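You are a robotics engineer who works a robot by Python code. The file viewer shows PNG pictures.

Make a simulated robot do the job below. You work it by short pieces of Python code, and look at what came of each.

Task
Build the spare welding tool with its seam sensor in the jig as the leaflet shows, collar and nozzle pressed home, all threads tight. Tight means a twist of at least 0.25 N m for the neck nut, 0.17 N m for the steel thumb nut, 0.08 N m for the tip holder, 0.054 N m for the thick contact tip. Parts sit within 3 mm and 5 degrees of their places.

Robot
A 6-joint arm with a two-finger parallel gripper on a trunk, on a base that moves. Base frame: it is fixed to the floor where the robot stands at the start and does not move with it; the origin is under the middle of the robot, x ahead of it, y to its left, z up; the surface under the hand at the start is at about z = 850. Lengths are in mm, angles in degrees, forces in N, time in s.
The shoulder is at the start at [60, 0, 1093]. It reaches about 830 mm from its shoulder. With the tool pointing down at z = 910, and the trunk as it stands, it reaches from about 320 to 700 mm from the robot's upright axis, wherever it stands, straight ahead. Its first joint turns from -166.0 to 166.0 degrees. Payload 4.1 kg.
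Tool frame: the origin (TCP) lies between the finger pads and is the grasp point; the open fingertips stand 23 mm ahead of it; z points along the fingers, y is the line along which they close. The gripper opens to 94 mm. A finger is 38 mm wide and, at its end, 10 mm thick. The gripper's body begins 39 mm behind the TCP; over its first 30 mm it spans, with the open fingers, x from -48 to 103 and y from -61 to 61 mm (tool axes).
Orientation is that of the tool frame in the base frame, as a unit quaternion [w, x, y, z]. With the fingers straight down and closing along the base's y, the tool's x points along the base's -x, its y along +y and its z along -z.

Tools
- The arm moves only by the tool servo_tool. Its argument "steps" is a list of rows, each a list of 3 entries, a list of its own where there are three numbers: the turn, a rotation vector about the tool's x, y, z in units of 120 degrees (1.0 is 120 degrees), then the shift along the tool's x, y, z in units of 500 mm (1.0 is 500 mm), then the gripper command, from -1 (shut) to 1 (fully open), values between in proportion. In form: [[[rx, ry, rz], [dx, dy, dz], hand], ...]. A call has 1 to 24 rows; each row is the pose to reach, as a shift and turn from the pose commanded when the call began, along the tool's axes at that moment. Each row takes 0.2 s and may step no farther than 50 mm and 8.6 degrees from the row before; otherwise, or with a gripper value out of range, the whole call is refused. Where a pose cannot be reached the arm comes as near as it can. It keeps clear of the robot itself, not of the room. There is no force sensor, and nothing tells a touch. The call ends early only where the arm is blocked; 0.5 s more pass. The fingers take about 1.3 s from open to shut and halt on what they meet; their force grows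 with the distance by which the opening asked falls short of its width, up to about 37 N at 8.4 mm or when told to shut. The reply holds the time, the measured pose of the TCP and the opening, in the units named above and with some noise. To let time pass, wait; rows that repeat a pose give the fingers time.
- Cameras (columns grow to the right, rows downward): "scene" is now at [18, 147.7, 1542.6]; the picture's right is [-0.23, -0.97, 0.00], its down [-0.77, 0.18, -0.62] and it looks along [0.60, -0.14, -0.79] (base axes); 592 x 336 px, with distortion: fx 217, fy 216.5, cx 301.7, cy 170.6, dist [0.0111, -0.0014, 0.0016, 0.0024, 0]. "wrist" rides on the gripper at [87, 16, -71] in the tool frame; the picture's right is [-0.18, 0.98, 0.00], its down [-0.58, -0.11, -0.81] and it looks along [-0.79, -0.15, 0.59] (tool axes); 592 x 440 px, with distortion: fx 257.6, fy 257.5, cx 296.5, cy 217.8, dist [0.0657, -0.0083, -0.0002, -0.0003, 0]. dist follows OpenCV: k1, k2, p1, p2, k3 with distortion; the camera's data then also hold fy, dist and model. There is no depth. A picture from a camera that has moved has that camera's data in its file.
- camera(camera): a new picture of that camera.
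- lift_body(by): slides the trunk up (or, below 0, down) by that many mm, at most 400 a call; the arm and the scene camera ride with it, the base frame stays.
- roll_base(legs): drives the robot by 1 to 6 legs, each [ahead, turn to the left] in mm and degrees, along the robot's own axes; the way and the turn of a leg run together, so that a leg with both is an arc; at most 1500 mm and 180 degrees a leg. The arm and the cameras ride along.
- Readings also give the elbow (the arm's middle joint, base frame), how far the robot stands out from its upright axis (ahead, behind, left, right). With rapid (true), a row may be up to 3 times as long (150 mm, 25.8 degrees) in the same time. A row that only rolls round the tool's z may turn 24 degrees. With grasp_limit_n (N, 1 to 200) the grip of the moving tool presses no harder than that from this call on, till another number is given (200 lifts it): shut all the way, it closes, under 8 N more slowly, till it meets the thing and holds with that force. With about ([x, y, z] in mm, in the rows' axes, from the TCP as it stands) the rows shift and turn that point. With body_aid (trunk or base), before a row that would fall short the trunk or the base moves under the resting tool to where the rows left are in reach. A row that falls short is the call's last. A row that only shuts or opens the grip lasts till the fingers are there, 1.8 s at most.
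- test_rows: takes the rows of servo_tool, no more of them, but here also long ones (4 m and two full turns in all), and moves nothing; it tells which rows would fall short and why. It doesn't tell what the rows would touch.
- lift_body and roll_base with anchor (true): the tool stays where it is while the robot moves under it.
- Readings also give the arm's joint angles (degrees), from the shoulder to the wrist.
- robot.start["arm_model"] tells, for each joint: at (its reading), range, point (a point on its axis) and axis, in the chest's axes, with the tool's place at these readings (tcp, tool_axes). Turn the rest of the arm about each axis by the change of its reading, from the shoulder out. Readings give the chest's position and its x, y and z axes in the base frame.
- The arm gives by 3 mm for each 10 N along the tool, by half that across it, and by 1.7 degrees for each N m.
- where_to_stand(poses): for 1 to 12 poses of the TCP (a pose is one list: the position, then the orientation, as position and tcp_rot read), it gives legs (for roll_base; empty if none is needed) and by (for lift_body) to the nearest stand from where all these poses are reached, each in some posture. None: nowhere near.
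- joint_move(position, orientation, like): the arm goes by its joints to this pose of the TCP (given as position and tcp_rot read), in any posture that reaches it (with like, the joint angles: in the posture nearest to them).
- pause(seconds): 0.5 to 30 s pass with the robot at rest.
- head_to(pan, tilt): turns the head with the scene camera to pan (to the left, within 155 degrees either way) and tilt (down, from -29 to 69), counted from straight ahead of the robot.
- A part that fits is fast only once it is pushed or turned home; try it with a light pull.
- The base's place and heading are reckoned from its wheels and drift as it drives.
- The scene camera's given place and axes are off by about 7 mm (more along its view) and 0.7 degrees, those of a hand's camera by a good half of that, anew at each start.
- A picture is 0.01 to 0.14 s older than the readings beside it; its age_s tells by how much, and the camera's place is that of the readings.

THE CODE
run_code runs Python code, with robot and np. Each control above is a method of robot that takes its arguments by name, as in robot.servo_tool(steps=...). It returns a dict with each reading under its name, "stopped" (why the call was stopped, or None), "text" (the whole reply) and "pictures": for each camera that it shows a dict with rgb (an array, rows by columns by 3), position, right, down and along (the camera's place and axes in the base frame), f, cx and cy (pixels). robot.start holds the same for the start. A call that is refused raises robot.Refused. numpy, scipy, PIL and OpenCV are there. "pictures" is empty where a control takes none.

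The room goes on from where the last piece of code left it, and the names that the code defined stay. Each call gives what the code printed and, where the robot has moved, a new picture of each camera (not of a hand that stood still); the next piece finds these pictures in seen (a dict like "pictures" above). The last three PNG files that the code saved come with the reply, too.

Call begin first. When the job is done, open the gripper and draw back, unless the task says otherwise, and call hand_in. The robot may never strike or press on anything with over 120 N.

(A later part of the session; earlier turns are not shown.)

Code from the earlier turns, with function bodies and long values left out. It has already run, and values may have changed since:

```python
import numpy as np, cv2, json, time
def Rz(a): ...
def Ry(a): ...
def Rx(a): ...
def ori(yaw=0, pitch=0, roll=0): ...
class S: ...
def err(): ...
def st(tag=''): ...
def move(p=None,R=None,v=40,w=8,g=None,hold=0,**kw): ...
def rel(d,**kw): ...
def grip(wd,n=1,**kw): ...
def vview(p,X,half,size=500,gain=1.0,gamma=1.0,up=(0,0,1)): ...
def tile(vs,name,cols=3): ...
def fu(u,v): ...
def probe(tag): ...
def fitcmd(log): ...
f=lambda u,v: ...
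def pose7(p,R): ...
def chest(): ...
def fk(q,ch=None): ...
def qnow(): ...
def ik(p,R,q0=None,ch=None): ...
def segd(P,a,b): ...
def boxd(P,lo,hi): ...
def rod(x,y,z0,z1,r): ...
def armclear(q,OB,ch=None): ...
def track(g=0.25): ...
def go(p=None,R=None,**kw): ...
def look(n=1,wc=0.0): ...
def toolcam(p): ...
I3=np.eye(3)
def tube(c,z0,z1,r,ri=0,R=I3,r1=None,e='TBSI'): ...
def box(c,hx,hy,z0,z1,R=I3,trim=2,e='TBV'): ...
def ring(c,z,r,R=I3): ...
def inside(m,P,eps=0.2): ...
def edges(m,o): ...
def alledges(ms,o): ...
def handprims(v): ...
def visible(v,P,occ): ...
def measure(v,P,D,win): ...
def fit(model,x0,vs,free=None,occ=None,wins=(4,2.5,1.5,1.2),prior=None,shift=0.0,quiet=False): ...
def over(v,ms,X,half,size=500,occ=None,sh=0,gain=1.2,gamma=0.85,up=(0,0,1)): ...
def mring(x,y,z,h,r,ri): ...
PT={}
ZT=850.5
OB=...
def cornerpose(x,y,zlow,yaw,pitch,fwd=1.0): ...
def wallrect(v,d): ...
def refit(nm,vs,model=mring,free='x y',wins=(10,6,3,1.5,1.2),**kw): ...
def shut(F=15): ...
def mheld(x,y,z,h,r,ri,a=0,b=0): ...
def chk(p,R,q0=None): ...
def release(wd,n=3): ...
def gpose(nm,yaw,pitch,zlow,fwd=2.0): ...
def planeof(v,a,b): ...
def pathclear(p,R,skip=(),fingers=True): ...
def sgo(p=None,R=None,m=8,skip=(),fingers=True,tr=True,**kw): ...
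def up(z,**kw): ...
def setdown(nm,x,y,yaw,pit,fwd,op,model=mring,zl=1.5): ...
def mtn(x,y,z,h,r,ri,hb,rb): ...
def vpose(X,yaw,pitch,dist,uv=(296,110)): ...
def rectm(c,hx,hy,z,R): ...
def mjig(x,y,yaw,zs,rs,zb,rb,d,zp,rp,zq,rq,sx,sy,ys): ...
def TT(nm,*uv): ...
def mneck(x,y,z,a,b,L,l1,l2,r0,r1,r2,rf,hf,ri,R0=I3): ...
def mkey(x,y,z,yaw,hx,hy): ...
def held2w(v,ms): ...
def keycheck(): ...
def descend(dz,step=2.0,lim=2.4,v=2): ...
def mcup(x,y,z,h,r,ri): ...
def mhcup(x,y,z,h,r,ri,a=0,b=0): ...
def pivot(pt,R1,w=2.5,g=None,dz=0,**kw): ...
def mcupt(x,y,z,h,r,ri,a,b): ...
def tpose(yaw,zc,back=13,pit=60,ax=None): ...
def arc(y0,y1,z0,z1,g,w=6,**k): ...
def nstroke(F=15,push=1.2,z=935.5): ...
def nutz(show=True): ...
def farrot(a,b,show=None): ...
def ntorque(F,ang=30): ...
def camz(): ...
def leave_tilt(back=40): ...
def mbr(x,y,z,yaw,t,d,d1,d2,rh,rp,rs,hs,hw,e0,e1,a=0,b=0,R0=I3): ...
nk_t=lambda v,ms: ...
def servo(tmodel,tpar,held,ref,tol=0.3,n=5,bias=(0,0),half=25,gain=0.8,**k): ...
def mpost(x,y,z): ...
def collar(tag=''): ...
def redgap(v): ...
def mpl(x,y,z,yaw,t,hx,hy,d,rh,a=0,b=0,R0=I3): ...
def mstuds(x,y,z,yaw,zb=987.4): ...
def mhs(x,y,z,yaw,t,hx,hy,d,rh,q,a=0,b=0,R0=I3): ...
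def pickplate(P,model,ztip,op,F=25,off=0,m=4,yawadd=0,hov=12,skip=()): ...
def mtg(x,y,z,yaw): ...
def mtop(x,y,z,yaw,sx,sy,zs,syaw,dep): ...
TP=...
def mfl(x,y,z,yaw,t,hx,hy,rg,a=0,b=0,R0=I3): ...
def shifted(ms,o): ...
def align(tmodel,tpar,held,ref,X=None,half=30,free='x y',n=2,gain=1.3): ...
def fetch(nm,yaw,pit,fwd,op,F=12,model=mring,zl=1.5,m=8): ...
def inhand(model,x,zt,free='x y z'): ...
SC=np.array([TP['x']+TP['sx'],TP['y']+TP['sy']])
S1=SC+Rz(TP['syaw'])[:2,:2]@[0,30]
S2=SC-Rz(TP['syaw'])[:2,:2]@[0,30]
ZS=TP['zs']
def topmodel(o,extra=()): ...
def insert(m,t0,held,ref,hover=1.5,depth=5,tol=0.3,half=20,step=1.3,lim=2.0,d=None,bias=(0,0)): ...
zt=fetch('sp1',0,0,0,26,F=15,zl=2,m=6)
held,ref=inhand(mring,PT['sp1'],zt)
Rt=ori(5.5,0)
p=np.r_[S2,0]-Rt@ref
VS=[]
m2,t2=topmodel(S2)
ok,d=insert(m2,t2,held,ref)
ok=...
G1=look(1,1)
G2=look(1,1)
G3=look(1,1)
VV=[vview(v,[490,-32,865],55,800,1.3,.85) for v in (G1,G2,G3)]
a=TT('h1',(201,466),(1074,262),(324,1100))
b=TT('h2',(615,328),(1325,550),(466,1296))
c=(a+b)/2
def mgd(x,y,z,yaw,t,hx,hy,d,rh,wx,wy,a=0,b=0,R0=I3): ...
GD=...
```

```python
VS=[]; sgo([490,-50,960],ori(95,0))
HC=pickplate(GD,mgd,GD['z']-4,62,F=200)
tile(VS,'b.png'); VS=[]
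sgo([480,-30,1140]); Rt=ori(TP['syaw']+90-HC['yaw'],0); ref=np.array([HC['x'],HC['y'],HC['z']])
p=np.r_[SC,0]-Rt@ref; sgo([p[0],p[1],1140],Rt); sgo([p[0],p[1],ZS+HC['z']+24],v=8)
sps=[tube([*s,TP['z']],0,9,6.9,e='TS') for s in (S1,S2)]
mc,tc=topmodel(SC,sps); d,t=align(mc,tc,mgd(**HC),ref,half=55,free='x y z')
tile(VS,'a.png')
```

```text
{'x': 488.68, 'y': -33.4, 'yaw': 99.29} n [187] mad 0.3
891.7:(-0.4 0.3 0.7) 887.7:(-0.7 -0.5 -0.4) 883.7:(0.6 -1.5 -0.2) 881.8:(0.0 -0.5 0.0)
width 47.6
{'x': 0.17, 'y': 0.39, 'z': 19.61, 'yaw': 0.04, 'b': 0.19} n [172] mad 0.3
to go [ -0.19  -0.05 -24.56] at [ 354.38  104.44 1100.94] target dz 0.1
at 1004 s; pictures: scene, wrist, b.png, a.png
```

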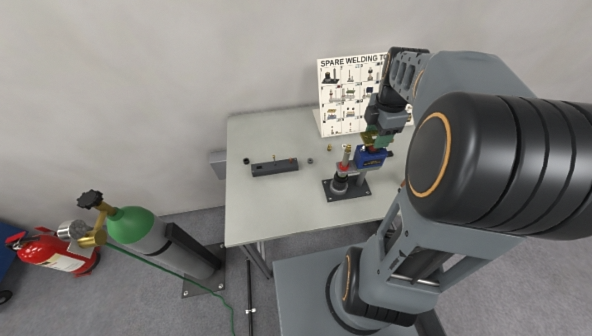

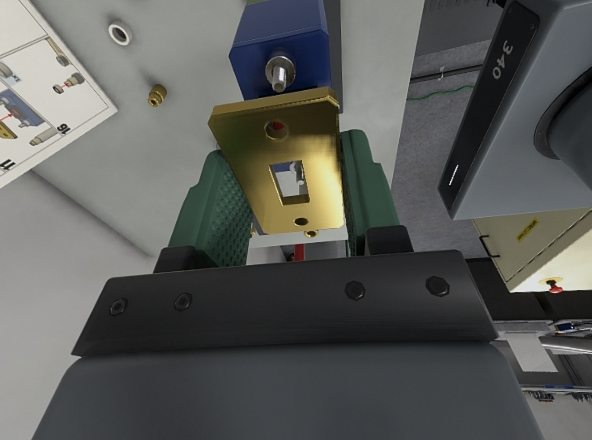

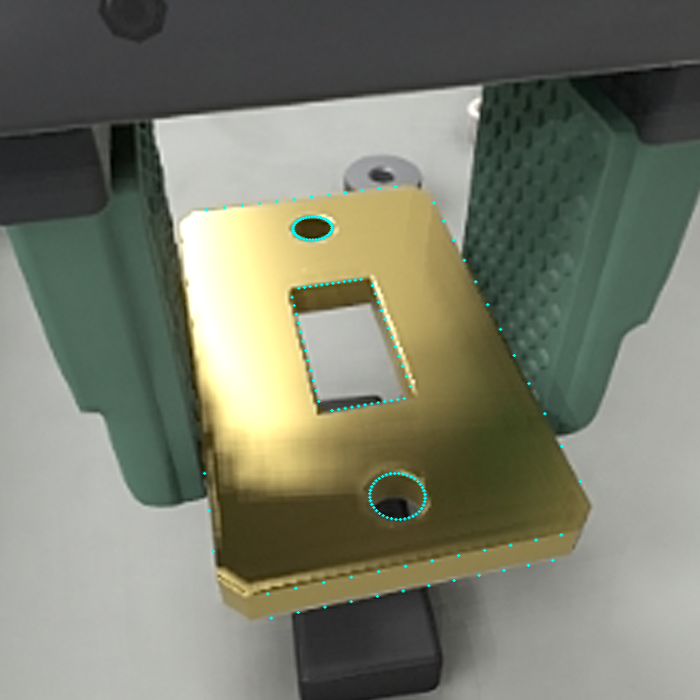

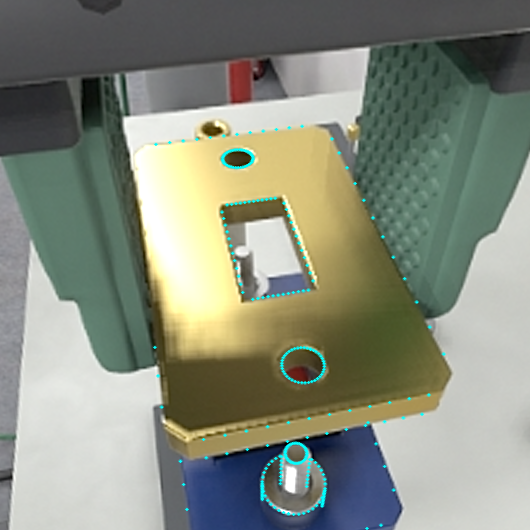

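```python
import inspect
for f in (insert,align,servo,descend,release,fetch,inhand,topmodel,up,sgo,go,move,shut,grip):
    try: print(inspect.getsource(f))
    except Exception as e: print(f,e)
import os; print(os.getcwd(), os.listdir('.'))
st()
```

```text
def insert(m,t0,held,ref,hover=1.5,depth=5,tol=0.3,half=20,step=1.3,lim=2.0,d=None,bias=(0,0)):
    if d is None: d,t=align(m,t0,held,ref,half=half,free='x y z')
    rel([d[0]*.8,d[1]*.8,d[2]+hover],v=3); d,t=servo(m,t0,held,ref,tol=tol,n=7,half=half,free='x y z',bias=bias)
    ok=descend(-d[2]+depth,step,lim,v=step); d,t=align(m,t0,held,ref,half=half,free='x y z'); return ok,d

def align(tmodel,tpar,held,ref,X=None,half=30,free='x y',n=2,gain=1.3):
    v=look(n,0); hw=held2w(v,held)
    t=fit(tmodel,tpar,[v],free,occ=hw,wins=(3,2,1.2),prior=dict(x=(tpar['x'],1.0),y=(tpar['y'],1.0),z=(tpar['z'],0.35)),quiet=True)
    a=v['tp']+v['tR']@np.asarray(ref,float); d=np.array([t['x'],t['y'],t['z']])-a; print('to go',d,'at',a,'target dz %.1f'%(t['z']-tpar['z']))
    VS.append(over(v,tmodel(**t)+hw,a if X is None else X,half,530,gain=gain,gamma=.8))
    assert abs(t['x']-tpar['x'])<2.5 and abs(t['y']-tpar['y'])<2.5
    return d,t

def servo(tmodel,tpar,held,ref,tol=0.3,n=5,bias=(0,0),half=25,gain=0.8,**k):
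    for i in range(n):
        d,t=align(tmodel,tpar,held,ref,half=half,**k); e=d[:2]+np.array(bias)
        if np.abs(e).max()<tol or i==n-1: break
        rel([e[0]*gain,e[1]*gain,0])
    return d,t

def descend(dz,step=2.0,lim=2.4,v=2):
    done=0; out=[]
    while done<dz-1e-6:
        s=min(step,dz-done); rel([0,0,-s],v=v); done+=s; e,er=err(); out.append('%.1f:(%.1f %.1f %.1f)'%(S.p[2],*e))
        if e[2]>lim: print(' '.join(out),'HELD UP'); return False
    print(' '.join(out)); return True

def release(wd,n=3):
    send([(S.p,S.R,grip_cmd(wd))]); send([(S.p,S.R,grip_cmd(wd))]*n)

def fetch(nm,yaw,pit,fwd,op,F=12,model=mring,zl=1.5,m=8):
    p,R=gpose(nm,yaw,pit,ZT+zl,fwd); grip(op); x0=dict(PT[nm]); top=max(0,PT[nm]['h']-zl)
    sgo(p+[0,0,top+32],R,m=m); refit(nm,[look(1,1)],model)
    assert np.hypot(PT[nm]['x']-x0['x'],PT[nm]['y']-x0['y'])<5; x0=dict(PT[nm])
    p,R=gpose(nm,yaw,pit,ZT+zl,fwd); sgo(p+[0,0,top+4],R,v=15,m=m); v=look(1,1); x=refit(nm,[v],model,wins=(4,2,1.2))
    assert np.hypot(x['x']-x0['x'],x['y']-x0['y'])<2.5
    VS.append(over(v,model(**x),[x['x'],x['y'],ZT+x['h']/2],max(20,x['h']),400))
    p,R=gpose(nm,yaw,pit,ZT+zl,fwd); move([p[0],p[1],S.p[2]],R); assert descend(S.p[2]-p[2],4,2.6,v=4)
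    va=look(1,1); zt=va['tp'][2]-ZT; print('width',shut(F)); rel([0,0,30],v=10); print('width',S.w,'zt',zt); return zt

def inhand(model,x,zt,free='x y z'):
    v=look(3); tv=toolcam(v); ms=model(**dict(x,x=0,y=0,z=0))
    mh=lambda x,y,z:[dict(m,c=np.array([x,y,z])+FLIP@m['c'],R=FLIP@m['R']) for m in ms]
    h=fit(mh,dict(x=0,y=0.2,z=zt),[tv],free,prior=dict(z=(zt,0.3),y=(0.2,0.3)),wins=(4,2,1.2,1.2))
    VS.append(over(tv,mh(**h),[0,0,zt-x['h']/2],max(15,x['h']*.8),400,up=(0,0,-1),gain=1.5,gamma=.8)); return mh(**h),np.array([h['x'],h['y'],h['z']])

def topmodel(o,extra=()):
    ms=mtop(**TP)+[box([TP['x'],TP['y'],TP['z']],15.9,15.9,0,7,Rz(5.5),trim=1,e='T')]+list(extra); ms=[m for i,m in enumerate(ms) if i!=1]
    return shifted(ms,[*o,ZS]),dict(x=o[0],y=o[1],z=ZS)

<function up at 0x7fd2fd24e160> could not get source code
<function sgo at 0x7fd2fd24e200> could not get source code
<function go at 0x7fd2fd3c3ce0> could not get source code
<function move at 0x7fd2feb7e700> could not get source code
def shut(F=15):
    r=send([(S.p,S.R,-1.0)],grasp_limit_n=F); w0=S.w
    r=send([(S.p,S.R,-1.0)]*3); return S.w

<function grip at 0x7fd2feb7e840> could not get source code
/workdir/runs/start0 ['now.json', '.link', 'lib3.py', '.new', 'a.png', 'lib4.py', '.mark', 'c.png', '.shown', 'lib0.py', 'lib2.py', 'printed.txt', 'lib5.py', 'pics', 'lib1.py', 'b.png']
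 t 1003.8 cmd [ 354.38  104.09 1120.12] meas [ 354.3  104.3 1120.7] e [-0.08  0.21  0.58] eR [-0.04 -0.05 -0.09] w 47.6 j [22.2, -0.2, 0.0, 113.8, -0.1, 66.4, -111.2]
at 1004 s; pictures: none, as the robot has not moved
```

```python
VS=[]
ok,d=insert(mc,tc,mgd(**HC),ref,half=55)
print(ok,d); st(); tile(VS[-4:],'a.png',2)
```

```text
to go [ -0.19  -0.06 -24.55] at [ 354.38  104.44 1100.94] target dz 0.1
to go [-0.46  0.2  -1.44] at [ 353.92  103.96 1077.74] target dz -0.0
to go [ 0.9  -0.75 -1.3 ] at [ 352.6   104.74 1077.62] target dz 0.0
to go [ 0.39 -0.63 -1.29] at [ 352.73  104.64 1077.62] target dz 0.0
to go [-0.63  0.33 -0.45] at [ 354.06  103.48 1076.77] target dz 0.0
to go [ 0.47 -0.05 -1.69] at [ 353.16  104.04 1077.98] target dz -0.0
to go [-0.84 -0.14 -1.17] at [ 353.93  104.13 1077.46] target dz -0.0
to go [ 0.18  0.31 -0.91] at [ 353.78  103.34 1077.23] target dz 0.0
1095.8:(0.0 -0.7 0.5) 1094.5:(0.5 1.2 0.7) 1093.2:(-0.1 -0.9 -0.7) 1091.9:(1.2 0.1 -0.2) 1091.2:(0.0 -1.1 0.0)
to go [-0.    0.81  4.86] at [ 353.44  102.27 1071.41] target dz -0.0
True [-0.    0.81  4.86]
 t 1011.3 cmd [ 354.09  103.21 1091.15] meas [ 354.1  102.1 1091.2] e [ 0.01 -1.11  0.05] eR [-0.04 -0.05 -0.09] w 47.6 j [22.3, 1.6, 0.0, 116.9, -0.1, 61.4, -111.4]
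at 1011 s; pictures: scene, wrist, a.png
```

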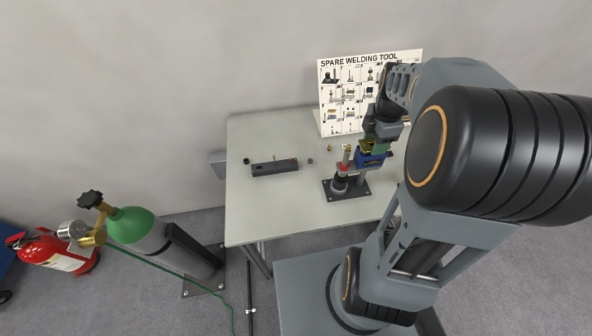

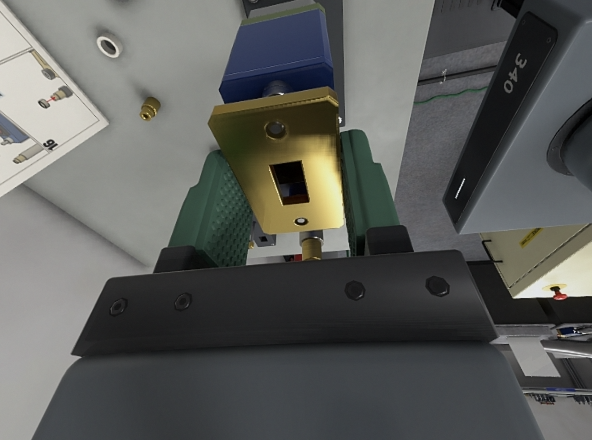

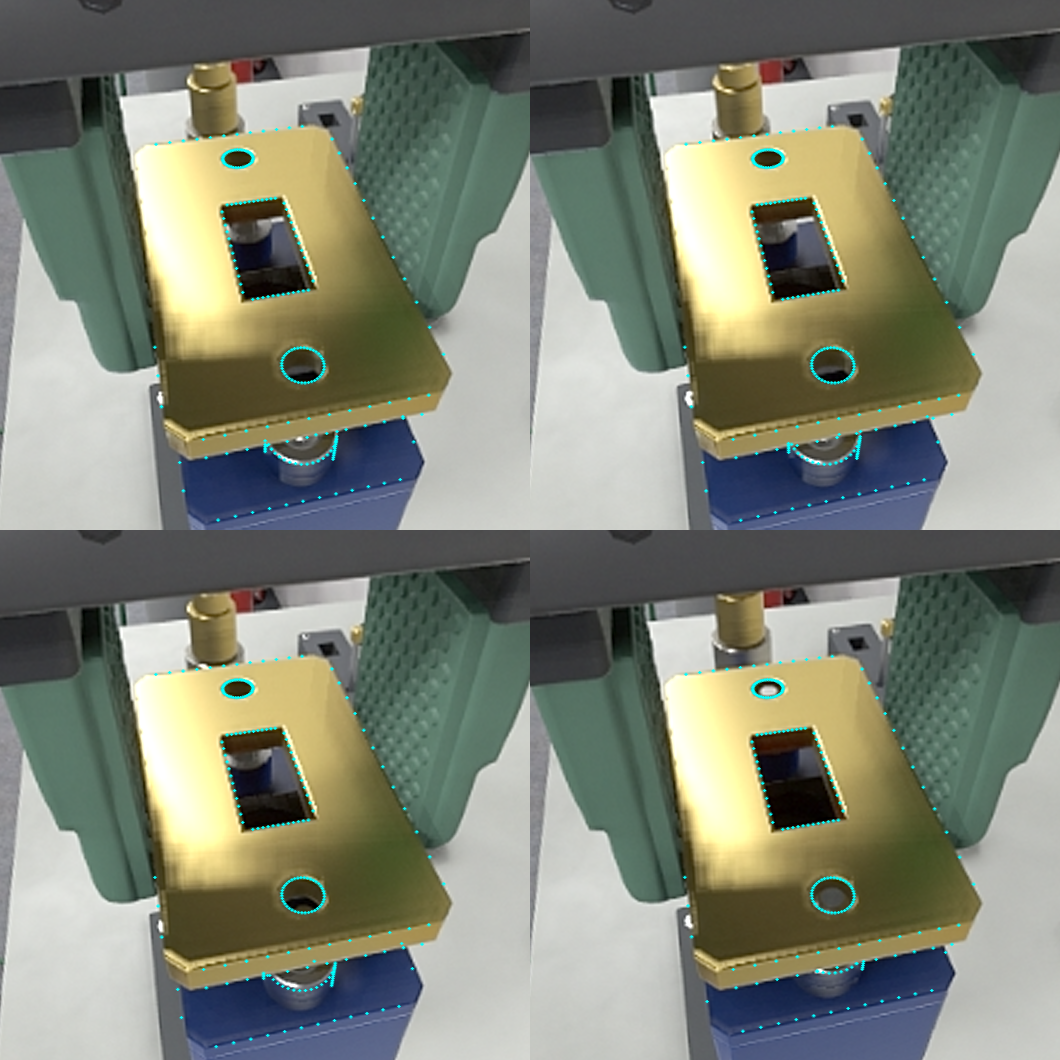

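```python
VS=[]
ok=descend(S.p[2]-1081.6,1.6,2.0,v=1.6); st()
d,t=align(mc,tc,mgd(**HC),ref,half=55,free='x y z')
tile(VS[-1:],'a.png',1)
```

```text
1089.6:(0.7 -0.5 -0.3) 1088.0:(0.0 -0.0 0.0) 1086.4:(-0.7 1.3 0.1) 1084.8:(-1.1 -0.5 0.3) 1083.2:(-0.5 0.5 1.1) 1081.6:(-0.5 0.6 2.2) HELD UP
 t 1014.6 cmd [ 354.09  103.21 1081.6 ] meas [ 353.6  103.8 1083.8] e [-0.49  0.59  2.2 ] eR [-0.04 -0.21 -0.09] w 47.6 j [22.3, 2.1, 0.0, 117.8, -0.1, 60.0, -111.3]
to go [ 0.81 -0.18 12.72] at [ 353.22  103.54 1063.33] target dz -0.3
at 1015 s; pictures: scene, wrist, a.png
```

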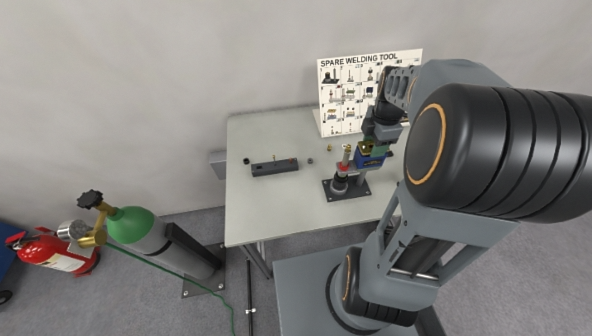

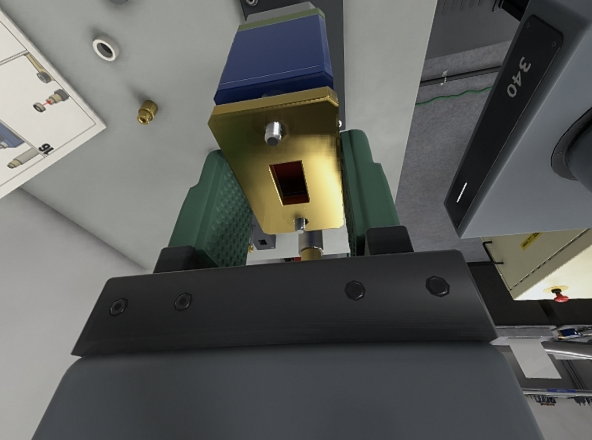

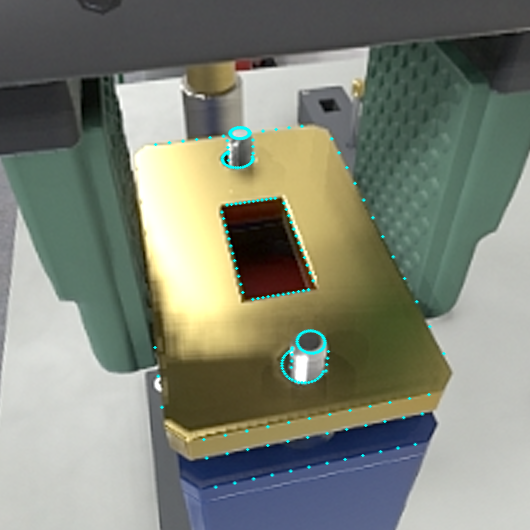

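```python
rel([0,0,1.2],v=2); release(62); rel([0,0,14],v=8); va=look(2,1); rel([0,0,30],v=20); vb=look(2,1); st()
tile([vview(va,[*SC[:2],1068],55,530,1.2,.8),vview(vb,[*SC[:2],1068],55,530,1.2,.8)],'a.png',2)
print(PT['nut1']); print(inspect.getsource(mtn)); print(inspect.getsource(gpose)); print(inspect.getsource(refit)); print(OB); print(os.listdir('pics')[-10:])
```

```text
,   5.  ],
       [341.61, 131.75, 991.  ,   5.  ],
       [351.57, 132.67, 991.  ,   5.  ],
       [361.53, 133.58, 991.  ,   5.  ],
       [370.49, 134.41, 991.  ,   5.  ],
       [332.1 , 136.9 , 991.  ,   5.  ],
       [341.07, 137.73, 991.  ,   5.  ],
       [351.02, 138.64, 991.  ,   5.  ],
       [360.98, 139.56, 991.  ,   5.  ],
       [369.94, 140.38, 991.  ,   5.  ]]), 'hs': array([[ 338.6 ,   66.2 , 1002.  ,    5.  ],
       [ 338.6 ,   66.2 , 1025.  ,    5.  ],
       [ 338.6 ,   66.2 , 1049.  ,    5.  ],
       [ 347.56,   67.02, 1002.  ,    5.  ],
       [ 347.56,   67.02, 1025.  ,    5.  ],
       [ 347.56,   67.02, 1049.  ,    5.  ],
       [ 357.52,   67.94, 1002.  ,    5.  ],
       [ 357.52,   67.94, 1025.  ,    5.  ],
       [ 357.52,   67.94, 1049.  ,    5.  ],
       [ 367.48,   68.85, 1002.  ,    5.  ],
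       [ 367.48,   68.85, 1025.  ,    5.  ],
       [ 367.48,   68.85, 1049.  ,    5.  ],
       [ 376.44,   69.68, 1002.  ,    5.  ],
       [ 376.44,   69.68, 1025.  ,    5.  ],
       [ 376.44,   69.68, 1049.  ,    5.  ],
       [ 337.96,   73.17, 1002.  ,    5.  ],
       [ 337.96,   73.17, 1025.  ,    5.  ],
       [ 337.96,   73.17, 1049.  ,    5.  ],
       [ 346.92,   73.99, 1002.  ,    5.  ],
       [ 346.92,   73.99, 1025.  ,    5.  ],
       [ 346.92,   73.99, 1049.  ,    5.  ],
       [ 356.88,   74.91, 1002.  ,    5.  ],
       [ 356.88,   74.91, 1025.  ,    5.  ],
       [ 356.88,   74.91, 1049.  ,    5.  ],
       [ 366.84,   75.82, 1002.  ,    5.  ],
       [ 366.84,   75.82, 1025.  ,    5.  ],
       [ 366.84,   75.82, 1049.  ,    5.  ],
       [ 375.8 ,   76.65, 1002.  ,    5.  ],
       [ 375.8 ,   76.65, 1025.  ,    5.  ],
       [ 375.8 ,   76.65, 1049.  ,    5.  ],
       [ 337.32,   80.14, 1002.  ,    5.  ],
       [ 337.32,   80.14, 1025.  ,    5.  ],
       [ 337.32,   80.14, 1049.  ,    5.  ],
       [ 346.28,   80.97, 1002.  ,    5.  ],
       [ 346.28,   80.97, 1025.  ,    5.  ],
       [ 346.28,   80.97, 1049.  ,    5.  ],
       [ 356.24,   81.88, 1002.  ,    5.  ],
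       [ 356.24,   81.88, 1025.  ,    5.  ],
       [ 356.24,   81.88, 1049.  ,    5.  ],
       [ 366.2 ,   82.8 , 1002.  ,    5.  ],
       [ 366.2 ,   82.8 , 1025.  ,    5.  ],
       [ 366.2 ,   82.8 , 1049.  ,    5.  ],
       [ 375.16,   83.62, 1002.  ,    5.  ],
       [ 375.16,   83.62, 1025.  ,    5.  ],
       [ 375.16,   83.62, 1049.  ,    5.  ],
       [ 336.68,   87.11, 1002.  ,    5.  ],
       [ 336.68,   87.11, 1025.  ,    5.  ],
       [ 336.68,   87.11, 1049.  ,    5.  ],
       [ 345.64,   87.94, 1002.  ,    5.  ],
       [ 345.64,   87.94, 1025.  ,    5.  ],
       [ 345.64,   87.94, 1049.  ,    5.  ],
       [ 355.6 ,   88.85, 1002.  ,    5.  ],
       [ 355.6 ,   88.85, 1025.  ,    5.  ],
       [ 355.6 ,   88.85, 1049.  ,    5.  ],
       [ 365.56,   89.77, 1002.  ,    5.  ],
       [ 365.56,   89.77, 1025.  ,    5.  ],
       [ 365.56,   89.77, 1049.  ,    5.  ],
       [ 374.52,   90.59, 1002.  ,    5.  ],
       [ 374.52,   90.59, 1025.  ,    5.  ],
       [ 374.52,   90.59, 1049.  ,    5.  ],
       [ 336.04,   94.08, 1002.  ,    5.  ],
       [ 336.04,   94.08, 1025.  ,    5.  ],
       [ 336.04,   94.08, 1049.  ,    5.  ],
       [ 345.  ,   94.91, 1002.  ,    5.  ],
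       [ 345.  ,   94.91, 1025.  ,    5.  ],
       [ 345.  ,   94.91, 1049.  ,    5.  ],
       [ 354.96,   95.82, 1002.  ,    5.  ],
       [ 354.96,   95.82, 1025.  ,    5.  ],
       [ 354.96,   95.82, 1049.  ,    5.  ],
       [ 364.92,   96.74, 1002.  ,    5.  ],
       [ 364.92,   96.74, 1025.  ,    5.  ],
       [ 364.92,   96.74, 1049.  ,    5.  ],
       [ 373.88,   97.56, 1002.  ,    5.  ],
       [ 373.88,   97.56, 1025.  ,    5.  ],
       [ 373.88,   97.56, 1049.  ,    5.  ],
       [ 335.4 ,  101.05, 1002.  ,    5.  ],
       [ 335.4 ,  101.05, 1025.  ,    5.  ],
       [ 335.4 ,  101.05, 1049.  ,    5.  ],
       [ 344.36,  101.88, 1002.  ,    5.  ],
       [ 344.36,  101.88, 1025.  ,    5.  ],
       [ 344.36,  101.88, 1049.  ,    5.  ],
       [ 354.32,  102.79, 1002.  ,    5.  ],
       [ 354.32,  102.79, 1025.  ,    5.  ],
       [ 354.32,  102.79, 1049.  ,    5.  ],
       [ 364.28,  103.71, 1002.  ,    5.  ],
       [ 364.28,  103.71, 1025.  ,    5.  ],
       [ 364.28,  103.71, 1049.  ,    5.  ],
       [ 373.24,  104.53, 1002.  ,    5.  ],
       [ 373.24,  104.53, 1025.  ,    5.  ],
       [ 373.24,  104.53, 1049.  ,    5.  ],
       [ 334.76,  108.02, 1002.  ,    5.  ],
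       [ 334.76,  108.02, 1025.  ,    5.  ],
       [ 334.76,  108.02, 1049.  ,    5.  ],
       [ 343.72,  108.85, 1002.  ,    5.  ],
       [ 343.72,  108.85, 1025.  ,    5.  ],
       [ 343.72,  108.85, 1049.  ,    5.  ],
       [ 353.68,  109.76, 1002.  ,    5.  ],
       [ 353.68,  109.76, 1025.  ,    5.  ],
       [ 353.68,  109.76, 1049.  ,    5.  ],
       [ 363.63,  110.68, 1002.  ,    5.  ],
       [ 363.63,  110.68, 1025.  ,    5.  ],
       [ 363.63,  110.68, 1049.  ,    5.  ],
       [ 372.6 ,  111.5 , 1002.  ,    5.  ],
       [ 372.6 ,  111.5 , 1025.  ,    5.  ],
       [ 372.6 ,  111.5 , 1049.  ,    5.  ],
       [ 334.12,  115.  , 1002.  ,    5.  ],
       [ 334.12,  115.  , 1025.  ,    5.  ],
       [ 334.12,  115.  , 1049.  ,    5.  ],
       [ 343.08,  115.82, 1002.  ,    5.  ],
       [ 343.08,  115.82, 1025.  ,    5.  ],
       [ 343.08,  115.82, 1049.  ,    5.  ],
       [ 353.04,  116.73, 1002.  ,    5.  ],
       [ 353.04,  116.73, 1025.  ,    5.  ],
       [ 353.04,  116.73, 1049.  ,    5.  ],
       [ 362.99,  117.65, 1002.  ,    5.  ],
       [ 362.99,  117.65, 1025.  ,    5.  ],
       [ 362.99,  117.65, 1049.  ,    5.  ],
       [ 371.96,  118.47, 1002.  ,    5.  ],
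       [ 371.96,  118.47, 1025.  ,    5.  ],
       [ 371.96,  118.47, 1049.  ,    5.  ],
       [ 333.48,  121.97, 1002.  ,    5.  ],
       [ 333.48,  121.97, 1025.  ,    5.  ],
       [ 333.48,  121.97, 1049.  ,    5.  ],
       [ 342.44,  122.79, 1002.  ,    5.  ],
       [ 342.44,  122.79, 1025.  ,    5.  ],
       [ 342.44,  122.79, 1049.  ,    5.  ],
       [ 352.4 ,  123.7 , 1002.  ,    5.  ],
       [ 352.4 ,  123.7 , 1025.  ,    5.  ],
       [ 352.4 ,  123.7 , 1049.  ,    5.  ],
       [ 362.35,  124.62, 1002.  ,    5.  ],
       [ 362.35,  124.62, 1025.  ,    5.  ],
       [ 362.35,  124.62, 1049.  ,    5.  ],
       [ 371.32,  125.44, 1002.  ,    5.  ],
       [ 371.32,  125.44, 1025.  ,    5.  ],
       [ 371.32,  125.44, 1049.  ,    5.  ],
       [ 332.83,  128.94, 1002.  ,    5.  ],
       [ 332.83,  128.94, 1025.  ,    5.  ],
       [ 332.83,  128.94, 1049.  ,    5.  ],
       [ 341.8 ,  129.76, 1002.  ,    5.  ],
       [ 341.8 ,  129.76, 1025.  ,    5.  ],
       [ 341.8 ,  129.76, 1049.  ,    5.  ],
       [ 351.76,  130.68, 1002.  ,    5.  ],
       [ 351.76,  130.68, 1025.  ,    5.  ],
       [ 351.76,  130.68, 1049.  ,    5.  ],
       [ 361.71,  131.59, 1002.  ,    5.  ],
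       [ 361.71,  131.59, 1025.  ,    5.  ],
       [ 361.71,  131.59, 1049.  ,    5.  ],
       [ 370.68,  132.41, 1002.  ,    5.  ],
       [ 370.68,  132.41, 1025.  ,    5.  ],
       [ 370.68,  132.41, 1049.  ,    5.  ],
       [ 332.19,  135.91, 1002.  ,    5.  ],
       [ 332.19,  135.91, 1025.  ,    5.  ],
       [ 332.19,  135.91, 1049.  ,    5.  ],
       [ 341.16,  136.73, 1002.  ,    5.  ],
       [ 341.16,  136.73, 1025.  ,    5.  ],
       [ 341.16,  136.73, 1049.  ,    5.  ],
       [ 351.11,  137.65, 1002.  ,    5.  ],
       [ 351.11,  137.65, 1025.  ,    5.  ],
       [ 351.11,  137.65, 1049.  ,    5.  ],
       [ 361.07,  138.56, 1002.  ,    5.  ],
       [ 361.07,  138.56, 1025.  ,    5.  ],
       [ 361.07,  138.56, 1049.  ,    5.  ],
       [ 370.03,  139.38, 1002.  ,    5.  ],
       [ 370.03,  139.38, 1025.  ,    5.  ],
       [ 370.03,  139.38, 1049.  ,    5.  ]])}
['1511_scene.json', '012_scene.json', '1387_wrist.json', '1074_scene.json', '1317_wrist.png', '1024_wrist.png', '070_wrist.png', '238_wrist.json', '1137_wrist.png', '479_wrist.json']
at 1018 s; pictures: scene, wrist, a.png
```

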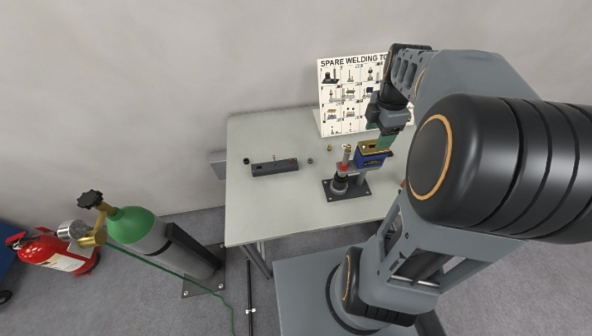

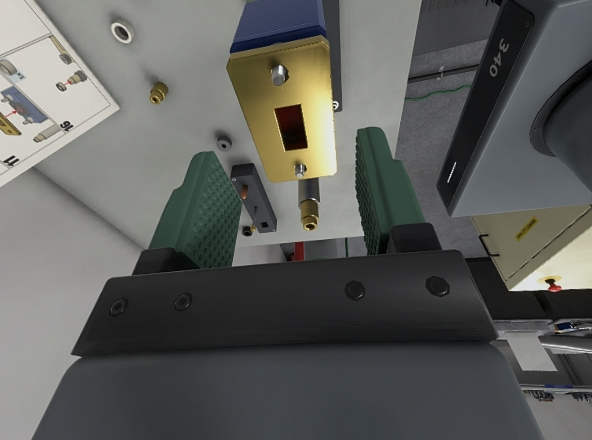

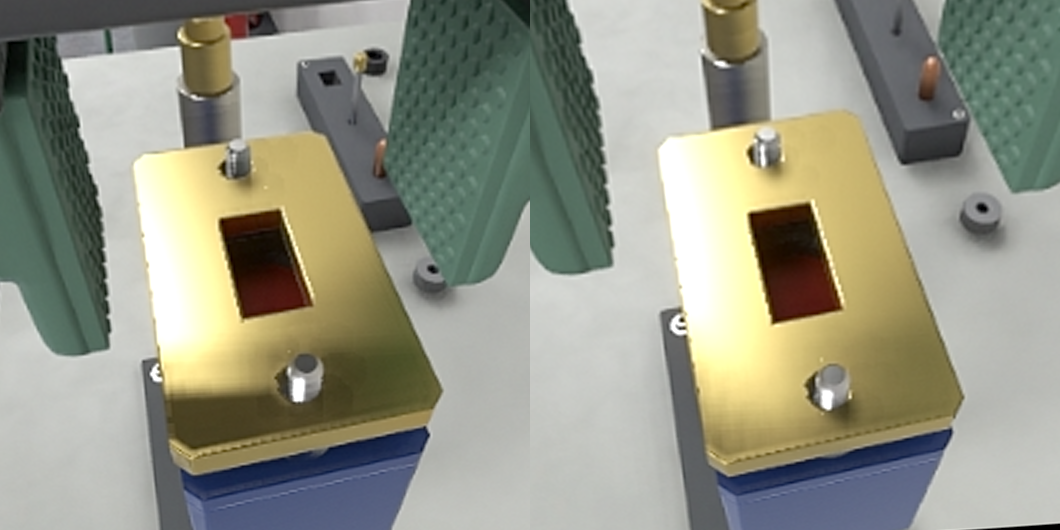

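```python
print(PT['nut1'])
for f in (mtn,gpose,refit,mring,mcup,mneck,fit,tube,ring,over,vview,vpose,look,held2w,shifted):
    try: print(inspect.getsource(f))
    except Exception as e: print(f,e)
print({k:(v.shape,np.round(v.mean(0))) for k,v in OB.items()})
```

```text
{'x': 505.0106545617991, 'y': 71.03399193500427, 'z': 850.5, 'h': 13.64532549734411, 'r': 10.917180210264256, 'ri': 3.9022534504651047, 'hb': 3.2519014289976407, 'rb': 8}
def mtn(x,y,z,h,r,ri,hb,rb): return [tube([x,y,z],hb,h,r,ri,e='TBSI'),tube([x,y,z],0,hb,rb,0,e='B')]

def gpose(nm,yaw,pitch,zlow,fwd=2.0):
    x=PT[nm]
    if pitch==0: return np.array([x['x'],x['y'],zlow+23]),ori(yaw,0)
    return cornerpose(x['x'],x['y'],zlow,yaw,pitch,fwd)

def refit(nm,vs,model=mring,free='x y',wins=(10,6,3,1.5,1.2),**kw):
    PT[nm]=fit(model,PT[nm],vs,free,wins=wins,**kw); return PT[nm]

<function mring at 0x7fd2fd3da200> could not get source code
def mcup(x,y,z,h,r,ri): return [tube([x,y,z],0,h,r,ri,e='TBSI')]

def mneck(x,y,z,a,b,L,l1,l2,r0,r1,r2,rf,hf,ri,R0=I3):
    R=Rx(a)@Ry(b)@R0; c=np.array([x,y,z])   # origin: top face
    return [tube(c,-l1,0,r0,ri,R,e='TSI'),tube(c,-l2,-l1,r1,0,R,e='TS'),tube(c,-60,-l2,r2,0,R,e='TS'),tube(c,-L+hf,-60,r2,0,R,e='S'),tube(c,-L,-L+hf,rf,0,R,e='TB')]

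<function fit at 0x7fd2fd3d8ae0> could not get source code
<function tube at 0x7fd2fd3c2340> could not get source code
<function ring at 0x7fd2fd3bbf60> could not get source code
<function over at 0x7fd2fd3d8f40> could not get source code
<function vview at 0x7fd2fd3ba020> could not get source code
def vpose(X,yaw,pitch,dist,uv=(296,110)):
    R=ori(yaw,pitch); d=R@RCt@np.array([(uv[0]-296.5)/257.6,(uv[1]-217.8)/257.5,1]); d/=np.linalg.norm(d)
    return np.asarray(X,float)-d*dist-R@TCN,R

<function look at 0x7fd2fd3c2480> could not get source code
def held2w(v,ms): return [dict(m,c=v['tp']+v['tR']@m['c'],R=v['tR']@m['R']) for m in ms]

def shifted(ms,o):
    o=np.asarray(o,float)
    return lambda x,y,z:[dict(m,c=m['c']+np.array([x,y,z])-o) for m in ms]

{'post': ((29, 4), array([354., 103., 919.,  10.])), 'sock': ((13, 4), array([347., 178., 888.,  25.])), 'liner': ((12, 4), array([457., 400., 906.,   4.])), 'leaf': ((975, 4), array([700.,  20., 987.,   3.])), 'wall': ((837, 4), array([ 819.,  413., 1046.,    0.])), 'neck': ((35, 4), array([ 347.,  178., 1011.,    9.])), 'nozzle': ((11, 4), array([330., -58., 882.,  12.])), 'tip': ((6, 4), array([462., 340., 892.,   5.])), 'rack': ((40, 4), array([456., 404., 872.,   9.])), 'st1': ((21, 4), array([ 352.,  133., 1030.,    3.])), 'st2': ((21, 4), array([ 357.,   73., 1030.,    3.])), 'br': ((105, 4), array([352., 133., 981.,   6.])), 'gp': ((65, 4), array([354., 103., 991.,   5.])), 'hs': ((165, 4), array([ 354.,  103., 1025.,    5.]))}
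at 1018 s; pictures: none, as the robot has not moved
```

```python
import types
fs=[k for k,v in globals().items() if isinstance(v,types.FunctionType)]
print(fs)
def clearat(p,R,w=40,skip=()):
    q,e=ik(p,R,qnow()); O={k:v for k,v in OB.items() if k not in skip}; c=armclear(q,O)
    return round(e,1),min((d,k,n) for k,(d,n) in c.items()),q.round(0)
for yaw in (-90,-60,-30,0,30,60,90):
    print(yaw,clearat(np.array([505,71,ZT+25]),ori(yaw)),clearat(np.array([505,71,ZT+70]),ori(yaw))[1],clearat(np.array([505,71,ZT+130]),ori(yaw))[1])
```

```text
['save', 'q2R', 'R2q', 'Rz', 'Ry', 'Rx', 'ori', 'Kof', 'Rcam', 'ray', 'onz', 'proj', 'tri', 'f4', 'grip_cmd', 'upd', 'resync', 'err', 'st', 'mkrows', 'send', 'interp', 'move', 'rel', 'grip', 'test', 'snap', 'feats', 'match', 'onplane', 'clear', 'viewpose', 'rect', 'shoot', 'sheet', 'least_squares', 'rectfull', 'bp', 'T', 'resid', 'fix', 'withpose', 'rectf2', 'locate', 'probe', 'lift', 'look', 'vview', 'circ', 'draw', 'tile', 'full', 'fu', 'toolcam', 'fitcmd', 'f', 'pose7', 'chest', 'fk', 'qnow', 'ik', 'segd', 'boxd', 'rod', 'armclear', 'track', 'go', 'map_coordinates', 'tube', 'box', 'ring', 'inside', 'edges', 'alledges', 'handprims', 'visible', 'measure', 'fit', 'over', 'mring', 'cornerpose', 'wallrect', 'refit', 'shut', 'mheld', 'chk', 'release', 'gpose', 'planeof', 'pathclear', 'sgo', 'up', 'fetch', 'setdown', 'mtn', 'vpose', 'rectm', 'mjig', 'TT', 'mneck', 'mkey', 'held2w', 'keycheck', 'descend', 'mcup', 'mhcup', 'align', 'pivot', 'mcupt', 'nutz', 'tpose', 'arc', 'nstroke', 'farrot', 'ntorque', 'camz', 'leave_tilt', 'mbr', 'nk_t', 'servo', 'mpost', 'collar', 'redgap', 'mpl', 'pickplate', 'mstuds', 'mhs', 'mtg', 'mtop', 'mfl', 'shifted', 'mt', 'inhand', 'topmodel', 'm1', 'insert', 'm2', 'mgd', 'mc']
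-90 (36.8, (21, 'hs', 'fore'), array([  25.,   46.,   93., -164.,  -39., -121.])) (44, 'st2', 'fore') (46, 'hs', 'body')
-60 (0.0, (38, 'hs', 'fore'), array([21., 47., 89.,  0., 44., 45.])) (44, 'gp', 'body') (44, 'hs', 'body')
-30 (0.0, (28, 'gp', 'cam'), array([21., 47., 89.,  0., 44., 15.])) (28, 'gp', 'cam') (28, 'hs', 'cam')
0 (0.0, (14, 'gp', 'cam'), array([ 21.,  47.,  89.,   0.,  44., -15.])) (13, 'gp', 'cam') (14, 'hs', 'cam')
30 (0.0, (16, 'gp', 'cam'), array([ 21.,  47.,  89.,   0.,  44., -45.])) (15, 'gp', 'cam') (16, 'hs', 'cam')
60 (0.0, (38, 'hs', 'fore'), array([ 21.,  47.,  89.,   0.,  44., -75.])) (44, 'gp', 'body') (44, 'hs', 'body')
90 (0.0, (38, 'hs', 'fore'), array([  21.,   47.,   89.,    0.,   44., -105.])) (58, 'gp', 'body') (59, 'hs', 'body')
at 1018 s; pictures: none, as the robot has not moved
```

```python
cv=OB['hs'][OB['hs'][:,2]==1049].copy(); cv[:,2]=1065; OB['cov']=cv
PT['nut2']=dict(PT['nut1'],x=478,y=265)
VS=[]
up(1145); sgo([505,71,1145],ori(70)); 
zt=fetch('nut1',70,0,0,40,F=15,model=mtn,zl=2.0)
held,ref=inhand(mtn,PT['nut1'],zt); print(ref)
tile(VS,'a.png',2)
```

```text
{'x': 503.35, 'y': 71.77} n [123] mad 0.22
{'x': 503.65, 'y': 71.85} n [124] mad 0.23
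886.8:(-0.1 0.1 0.9) 882.8:(0.6 -0.6 0.3) 878.8:(0.7 0.8 0.5) 875.5:(-0.9 0.6 1.8)
width 21.2
width 21.2 zt 25.79548115197565
{'x': 0.74, 'y': 0.26, 'z': 25.74} n [92] mad 0.19
[ 0.74  0.26 25.74]
at 1029 s; pictures: scene, wrist, a.png
```

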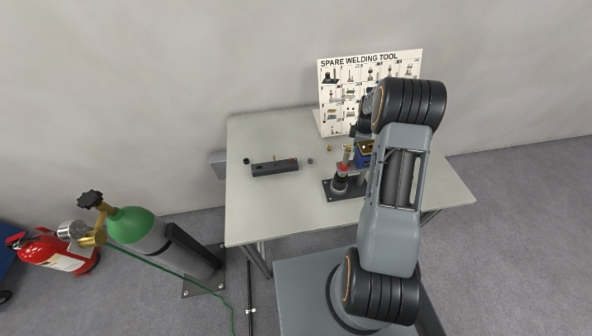

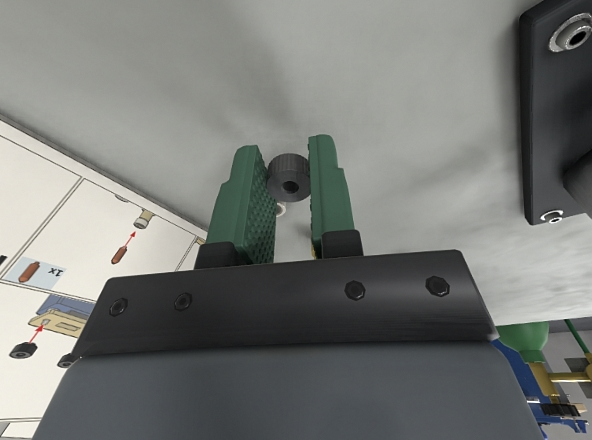

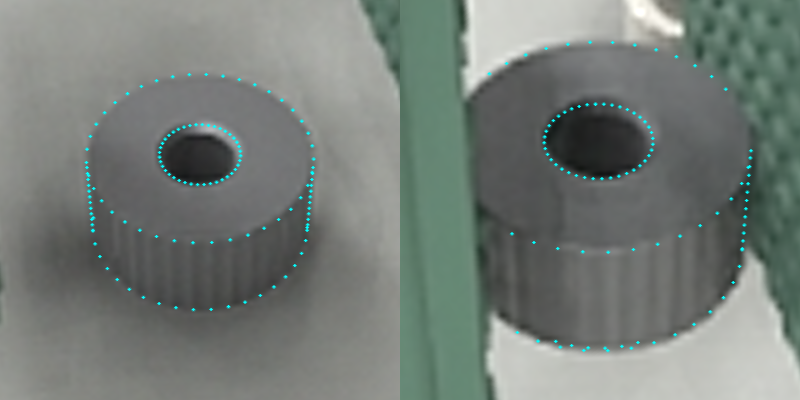

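```python
print(HC); print(TP,S1,S2,ZS)
up(1145); sgo([S2[0],S2[1],1145],ori(50)); sgo([S2[0],S2[1],ZS+25.7+22],ori(50),v=20)
va=look(2,1); 
sgo(R=ori(5.4)); vb=look(2,1)
tile([vview(va,[*SC[:2],1068],60,530,1.2,.8),vview(vb,[*SC[:2],1068],60,530,1.2,.8)],'a.png',2)
```

```text
{'x': 0.16653943886183525, 'y': 0.39011742402097815, 'z': 19.60996842213561, 'yaw': 0.03877729460029827, 't': 5.8905740257975125, 'hx': 39.77466488953613, 'hy': 23.857789907912718, 'd': 29.81768296454575, 'rh': 3.5544976041826346, 'wx': 13.767123582729837, 'wy': 6.773144861659848, 'R0': array([[-1.,  0.,  0.],
       [ 0.,  1.,  0.],
       [ 0.,  0., -1.]]), 'a': 0, 'b': 0.19472378780707814}
{'x': 353.8162984828903, 'y': 103.73117070800669, 'z': 1053.5313882875716, 'yaw': 5.55461247884496, 'sx': 0.22012851659288704, 'sy': 0.08630504447714267, 'zs': 1076.3118348895064, 'syaw': 5.473293045078991, 'dep': 5} [351.17 133.68] [356.9   73.95] 1076.3118348895064
at 1034 s; pictures: scene, wrist, a.png
```

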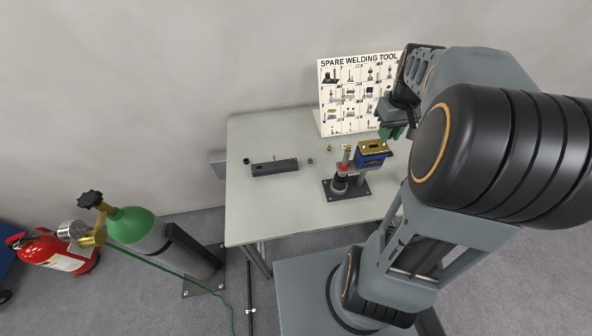

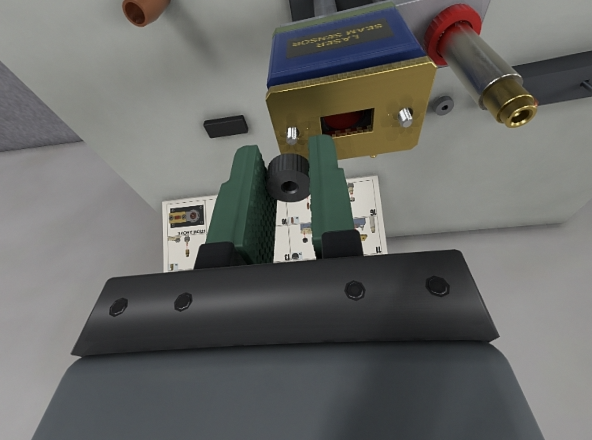

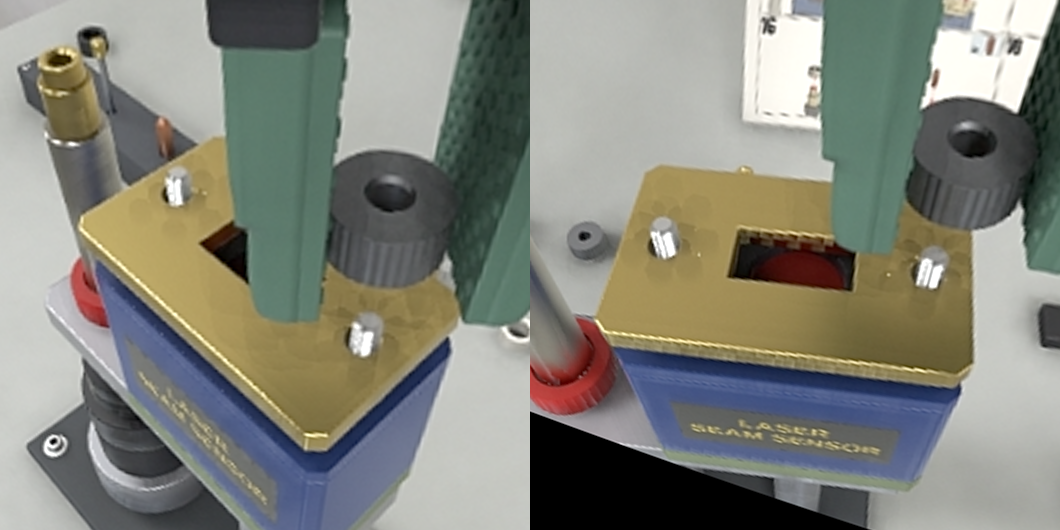

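```python
def mcov(x,y,z,yaw,sx,sy,dz,syaw):
    R=Rz(yaw); c=np.array([x,y,z])
    return [box(c,23.86,39.8,-5.9,0,R,trim=4,e='T'),box(c,6.77,13.77,0,0,R,trim=1,e='T')]+mstuds(x+sx,y+sy,z+dz,syaw,z)
CV=dict(x=SC[0],y=SC[1],z=1069.0,yaw=5.5,sx=0,sy=0,dz=7.3,syaw=5.5)
hocc=lambda v:held2w(v,held)
CV=fit(mcov,CV,[va,vb],'x y z yaw sx sy dz',occ=hocc,shift=0.5,wins=(3,2,1.2,1.2))
tile([over(v,mcov(**CV),[*SC[:2],1068],55,530,occ=hocc(v),sh=S.sh[i]) for i,v in enumerate((va,vb))],'a.png',2)
for s in (-30,30): print(np.array([CV['x']+CV['sx'],CV['y']+CV['sy'],CV['z']+CV['dz']])+Rz(5.5)@[0,s,0])
```

```text
{'x': 353.86, 'y': 104.33, 'z': 1069.51, 'yaw': 5.29, 'sx': 0.76, 'sy': -0.64, 'dz': 6.69} n [181, 210] mad 0.19 sh [[-0.5, 0.1, -0.1], [0.5, -0.1, 0.1]]
[ 357.49   73.83 1076.21]
[ 351.74  133.55 1076.21]
at 1034 s; pictures: a.png
```

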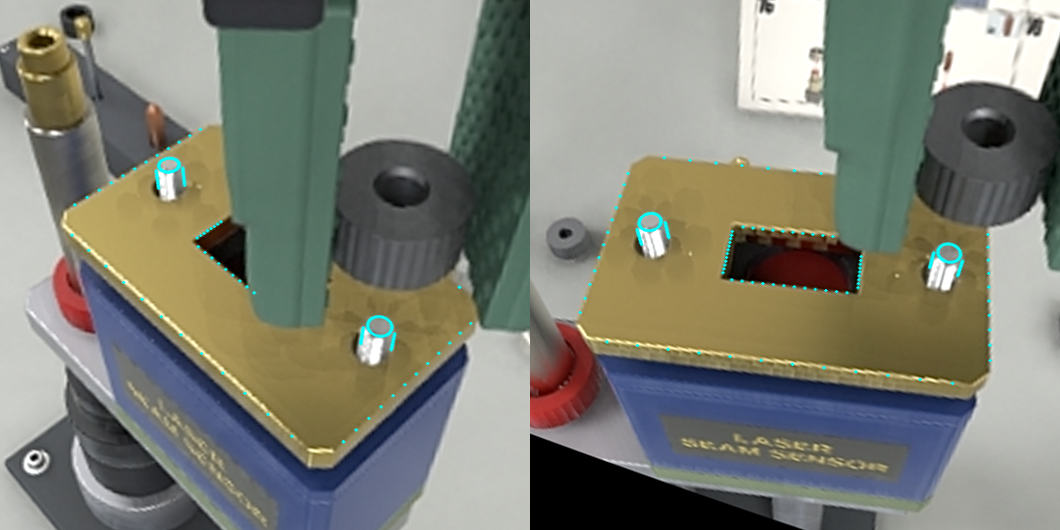

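```python
def studtarget(s):
    o=np.array([CV['x']+CV['sx'],CV['y']+CV['sy'],CV['z']+CV['dz']])+Rz(5.5)@[0,s,0]
    return shifted(mcov(**CV),o),dict(x=o[0],y=o[1],z=o[2])
m2,t2=studtarget(-30); VS=[]
d,t=align(m2,t2,held,ref,half=40,free='x y z')
rel([d[0]*.8,d[1]*.8,d[2]+2],v=4); d,t=servo(m2,t2,held,ref,tol=0.3,n=7,half=40,free='x y z')
ok=descend(-d[2]+2.5,0.9,1.8,v=1); d,t=align(m2,t2,held,ref,half=40,free='x y z'); st()
tile([VS[0],VS[-2],VS[-1]],'a.png',3)
```

```text
to go [  1.77  -0.19 -21.92] at [ 356.45   73.77 1098.29] target dz 0.2
to go [ 0.25 -0.15 -2.55] at [ 357.43   73.55 1078.73] target dz -0.0
1102.7:(-0.4 -0.7 2.1) HELD UP
to go [ 0.35 -0.18 -2.46] at [ 357.39   73.54 1078.69] target dz 0.0
 t 1036.0 cmd [ 358.27   73.78 1102.74] meas [ 357.9   73.1 1104.8] e [-0.37 -0.68  2.06] eR [ 0.09 -0.02  0.02] w 21.2 j [26.7, 3.1, 0.0, 112.9, 0.0, 64.2, -25.9]
at 1036 s; pictures: scene, wrist, a.png
```

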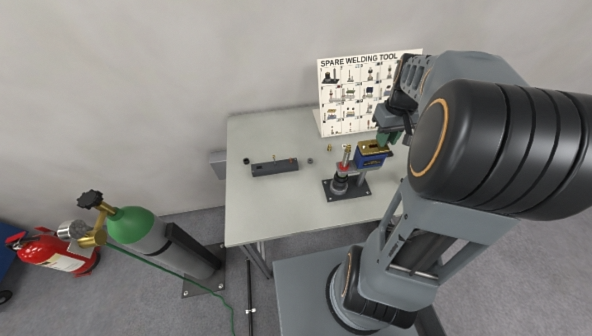

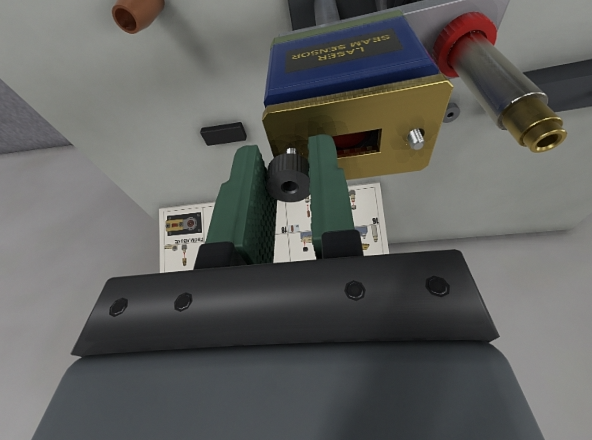

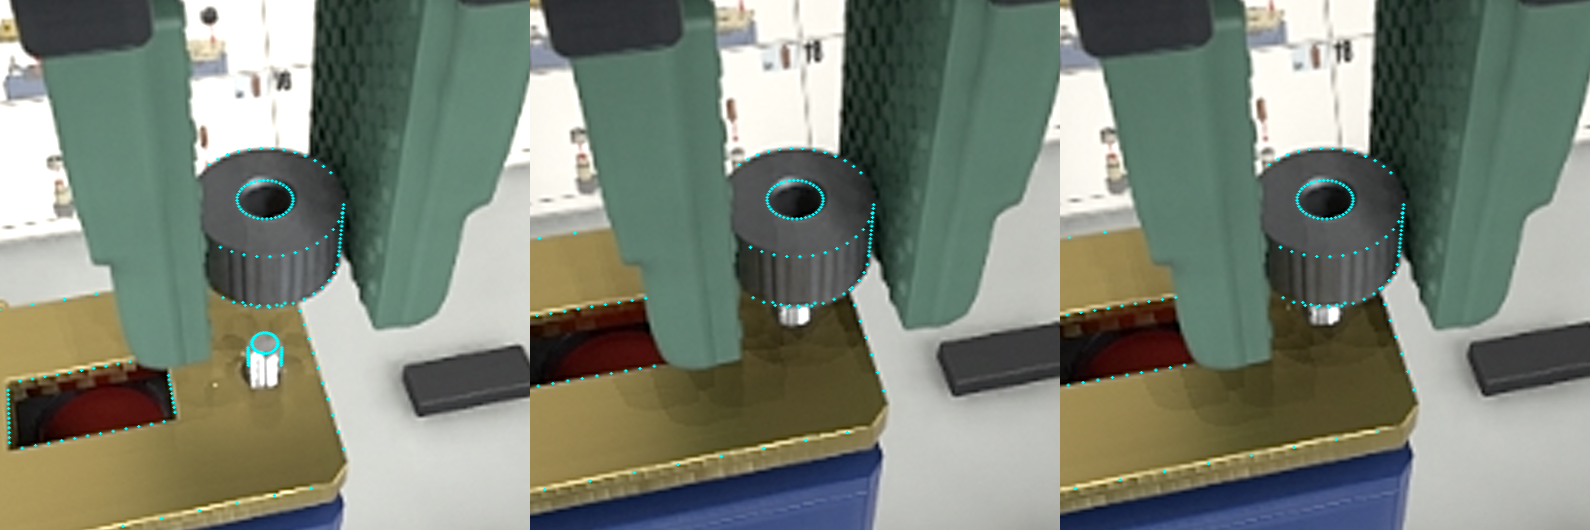

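```python
VS=[]
for i in range(6):
    rel([0,0,-0.9],v=1); e,er=err(); print('cmd %.1f'%S.p[2],e,end=' '); d,t=align(m2,t2,held,ref,half=40,free='x y z')
    lag=(t['z']-d[2]+ref[2])-S.p[2]
    if e[2]>2.6 and lag>2.4: break
tile([VS[-1]],'a.png',3)
```

```text
cmd 1101.8 [-1.47  0.72  1.06] to go [ 0.33 -0.28 -0.79] at [ 356.31   74.34 1076.66] target dz -0.3
cmd 1100.9 [-1.37 -0.88 -0.24] to go [ 0.32 -0.33  0.35] at [ 356.96   73.03 1075.02] target dz -0.8
cmd 1100.0 [-1.87 -0.18  0.76] to go [ 0.01 -0.46  0.97] at [ 356.81   73.2  1074.85] target dz -0.4
cmd 1099.1 [ 0.33  0.12 -0.04] to go [-0.18 -0.41  2.32] at [ 357.12   73.66 1073.47] target dz -0.4
cmd 1098.2 [0.23 0.12 0.76] to go [-0.18 -0.41  2.35] at [ 357.03   73.66 1073.43] target dz -0.4
cmd 1097.3 [0.33 0.02 1.26] to go [-0.48 -0.48  2.85] at [ 357.11   73.58 1072.97] target dz -0.4
at 1039 s; pictures: scene, wrist, a.png
```

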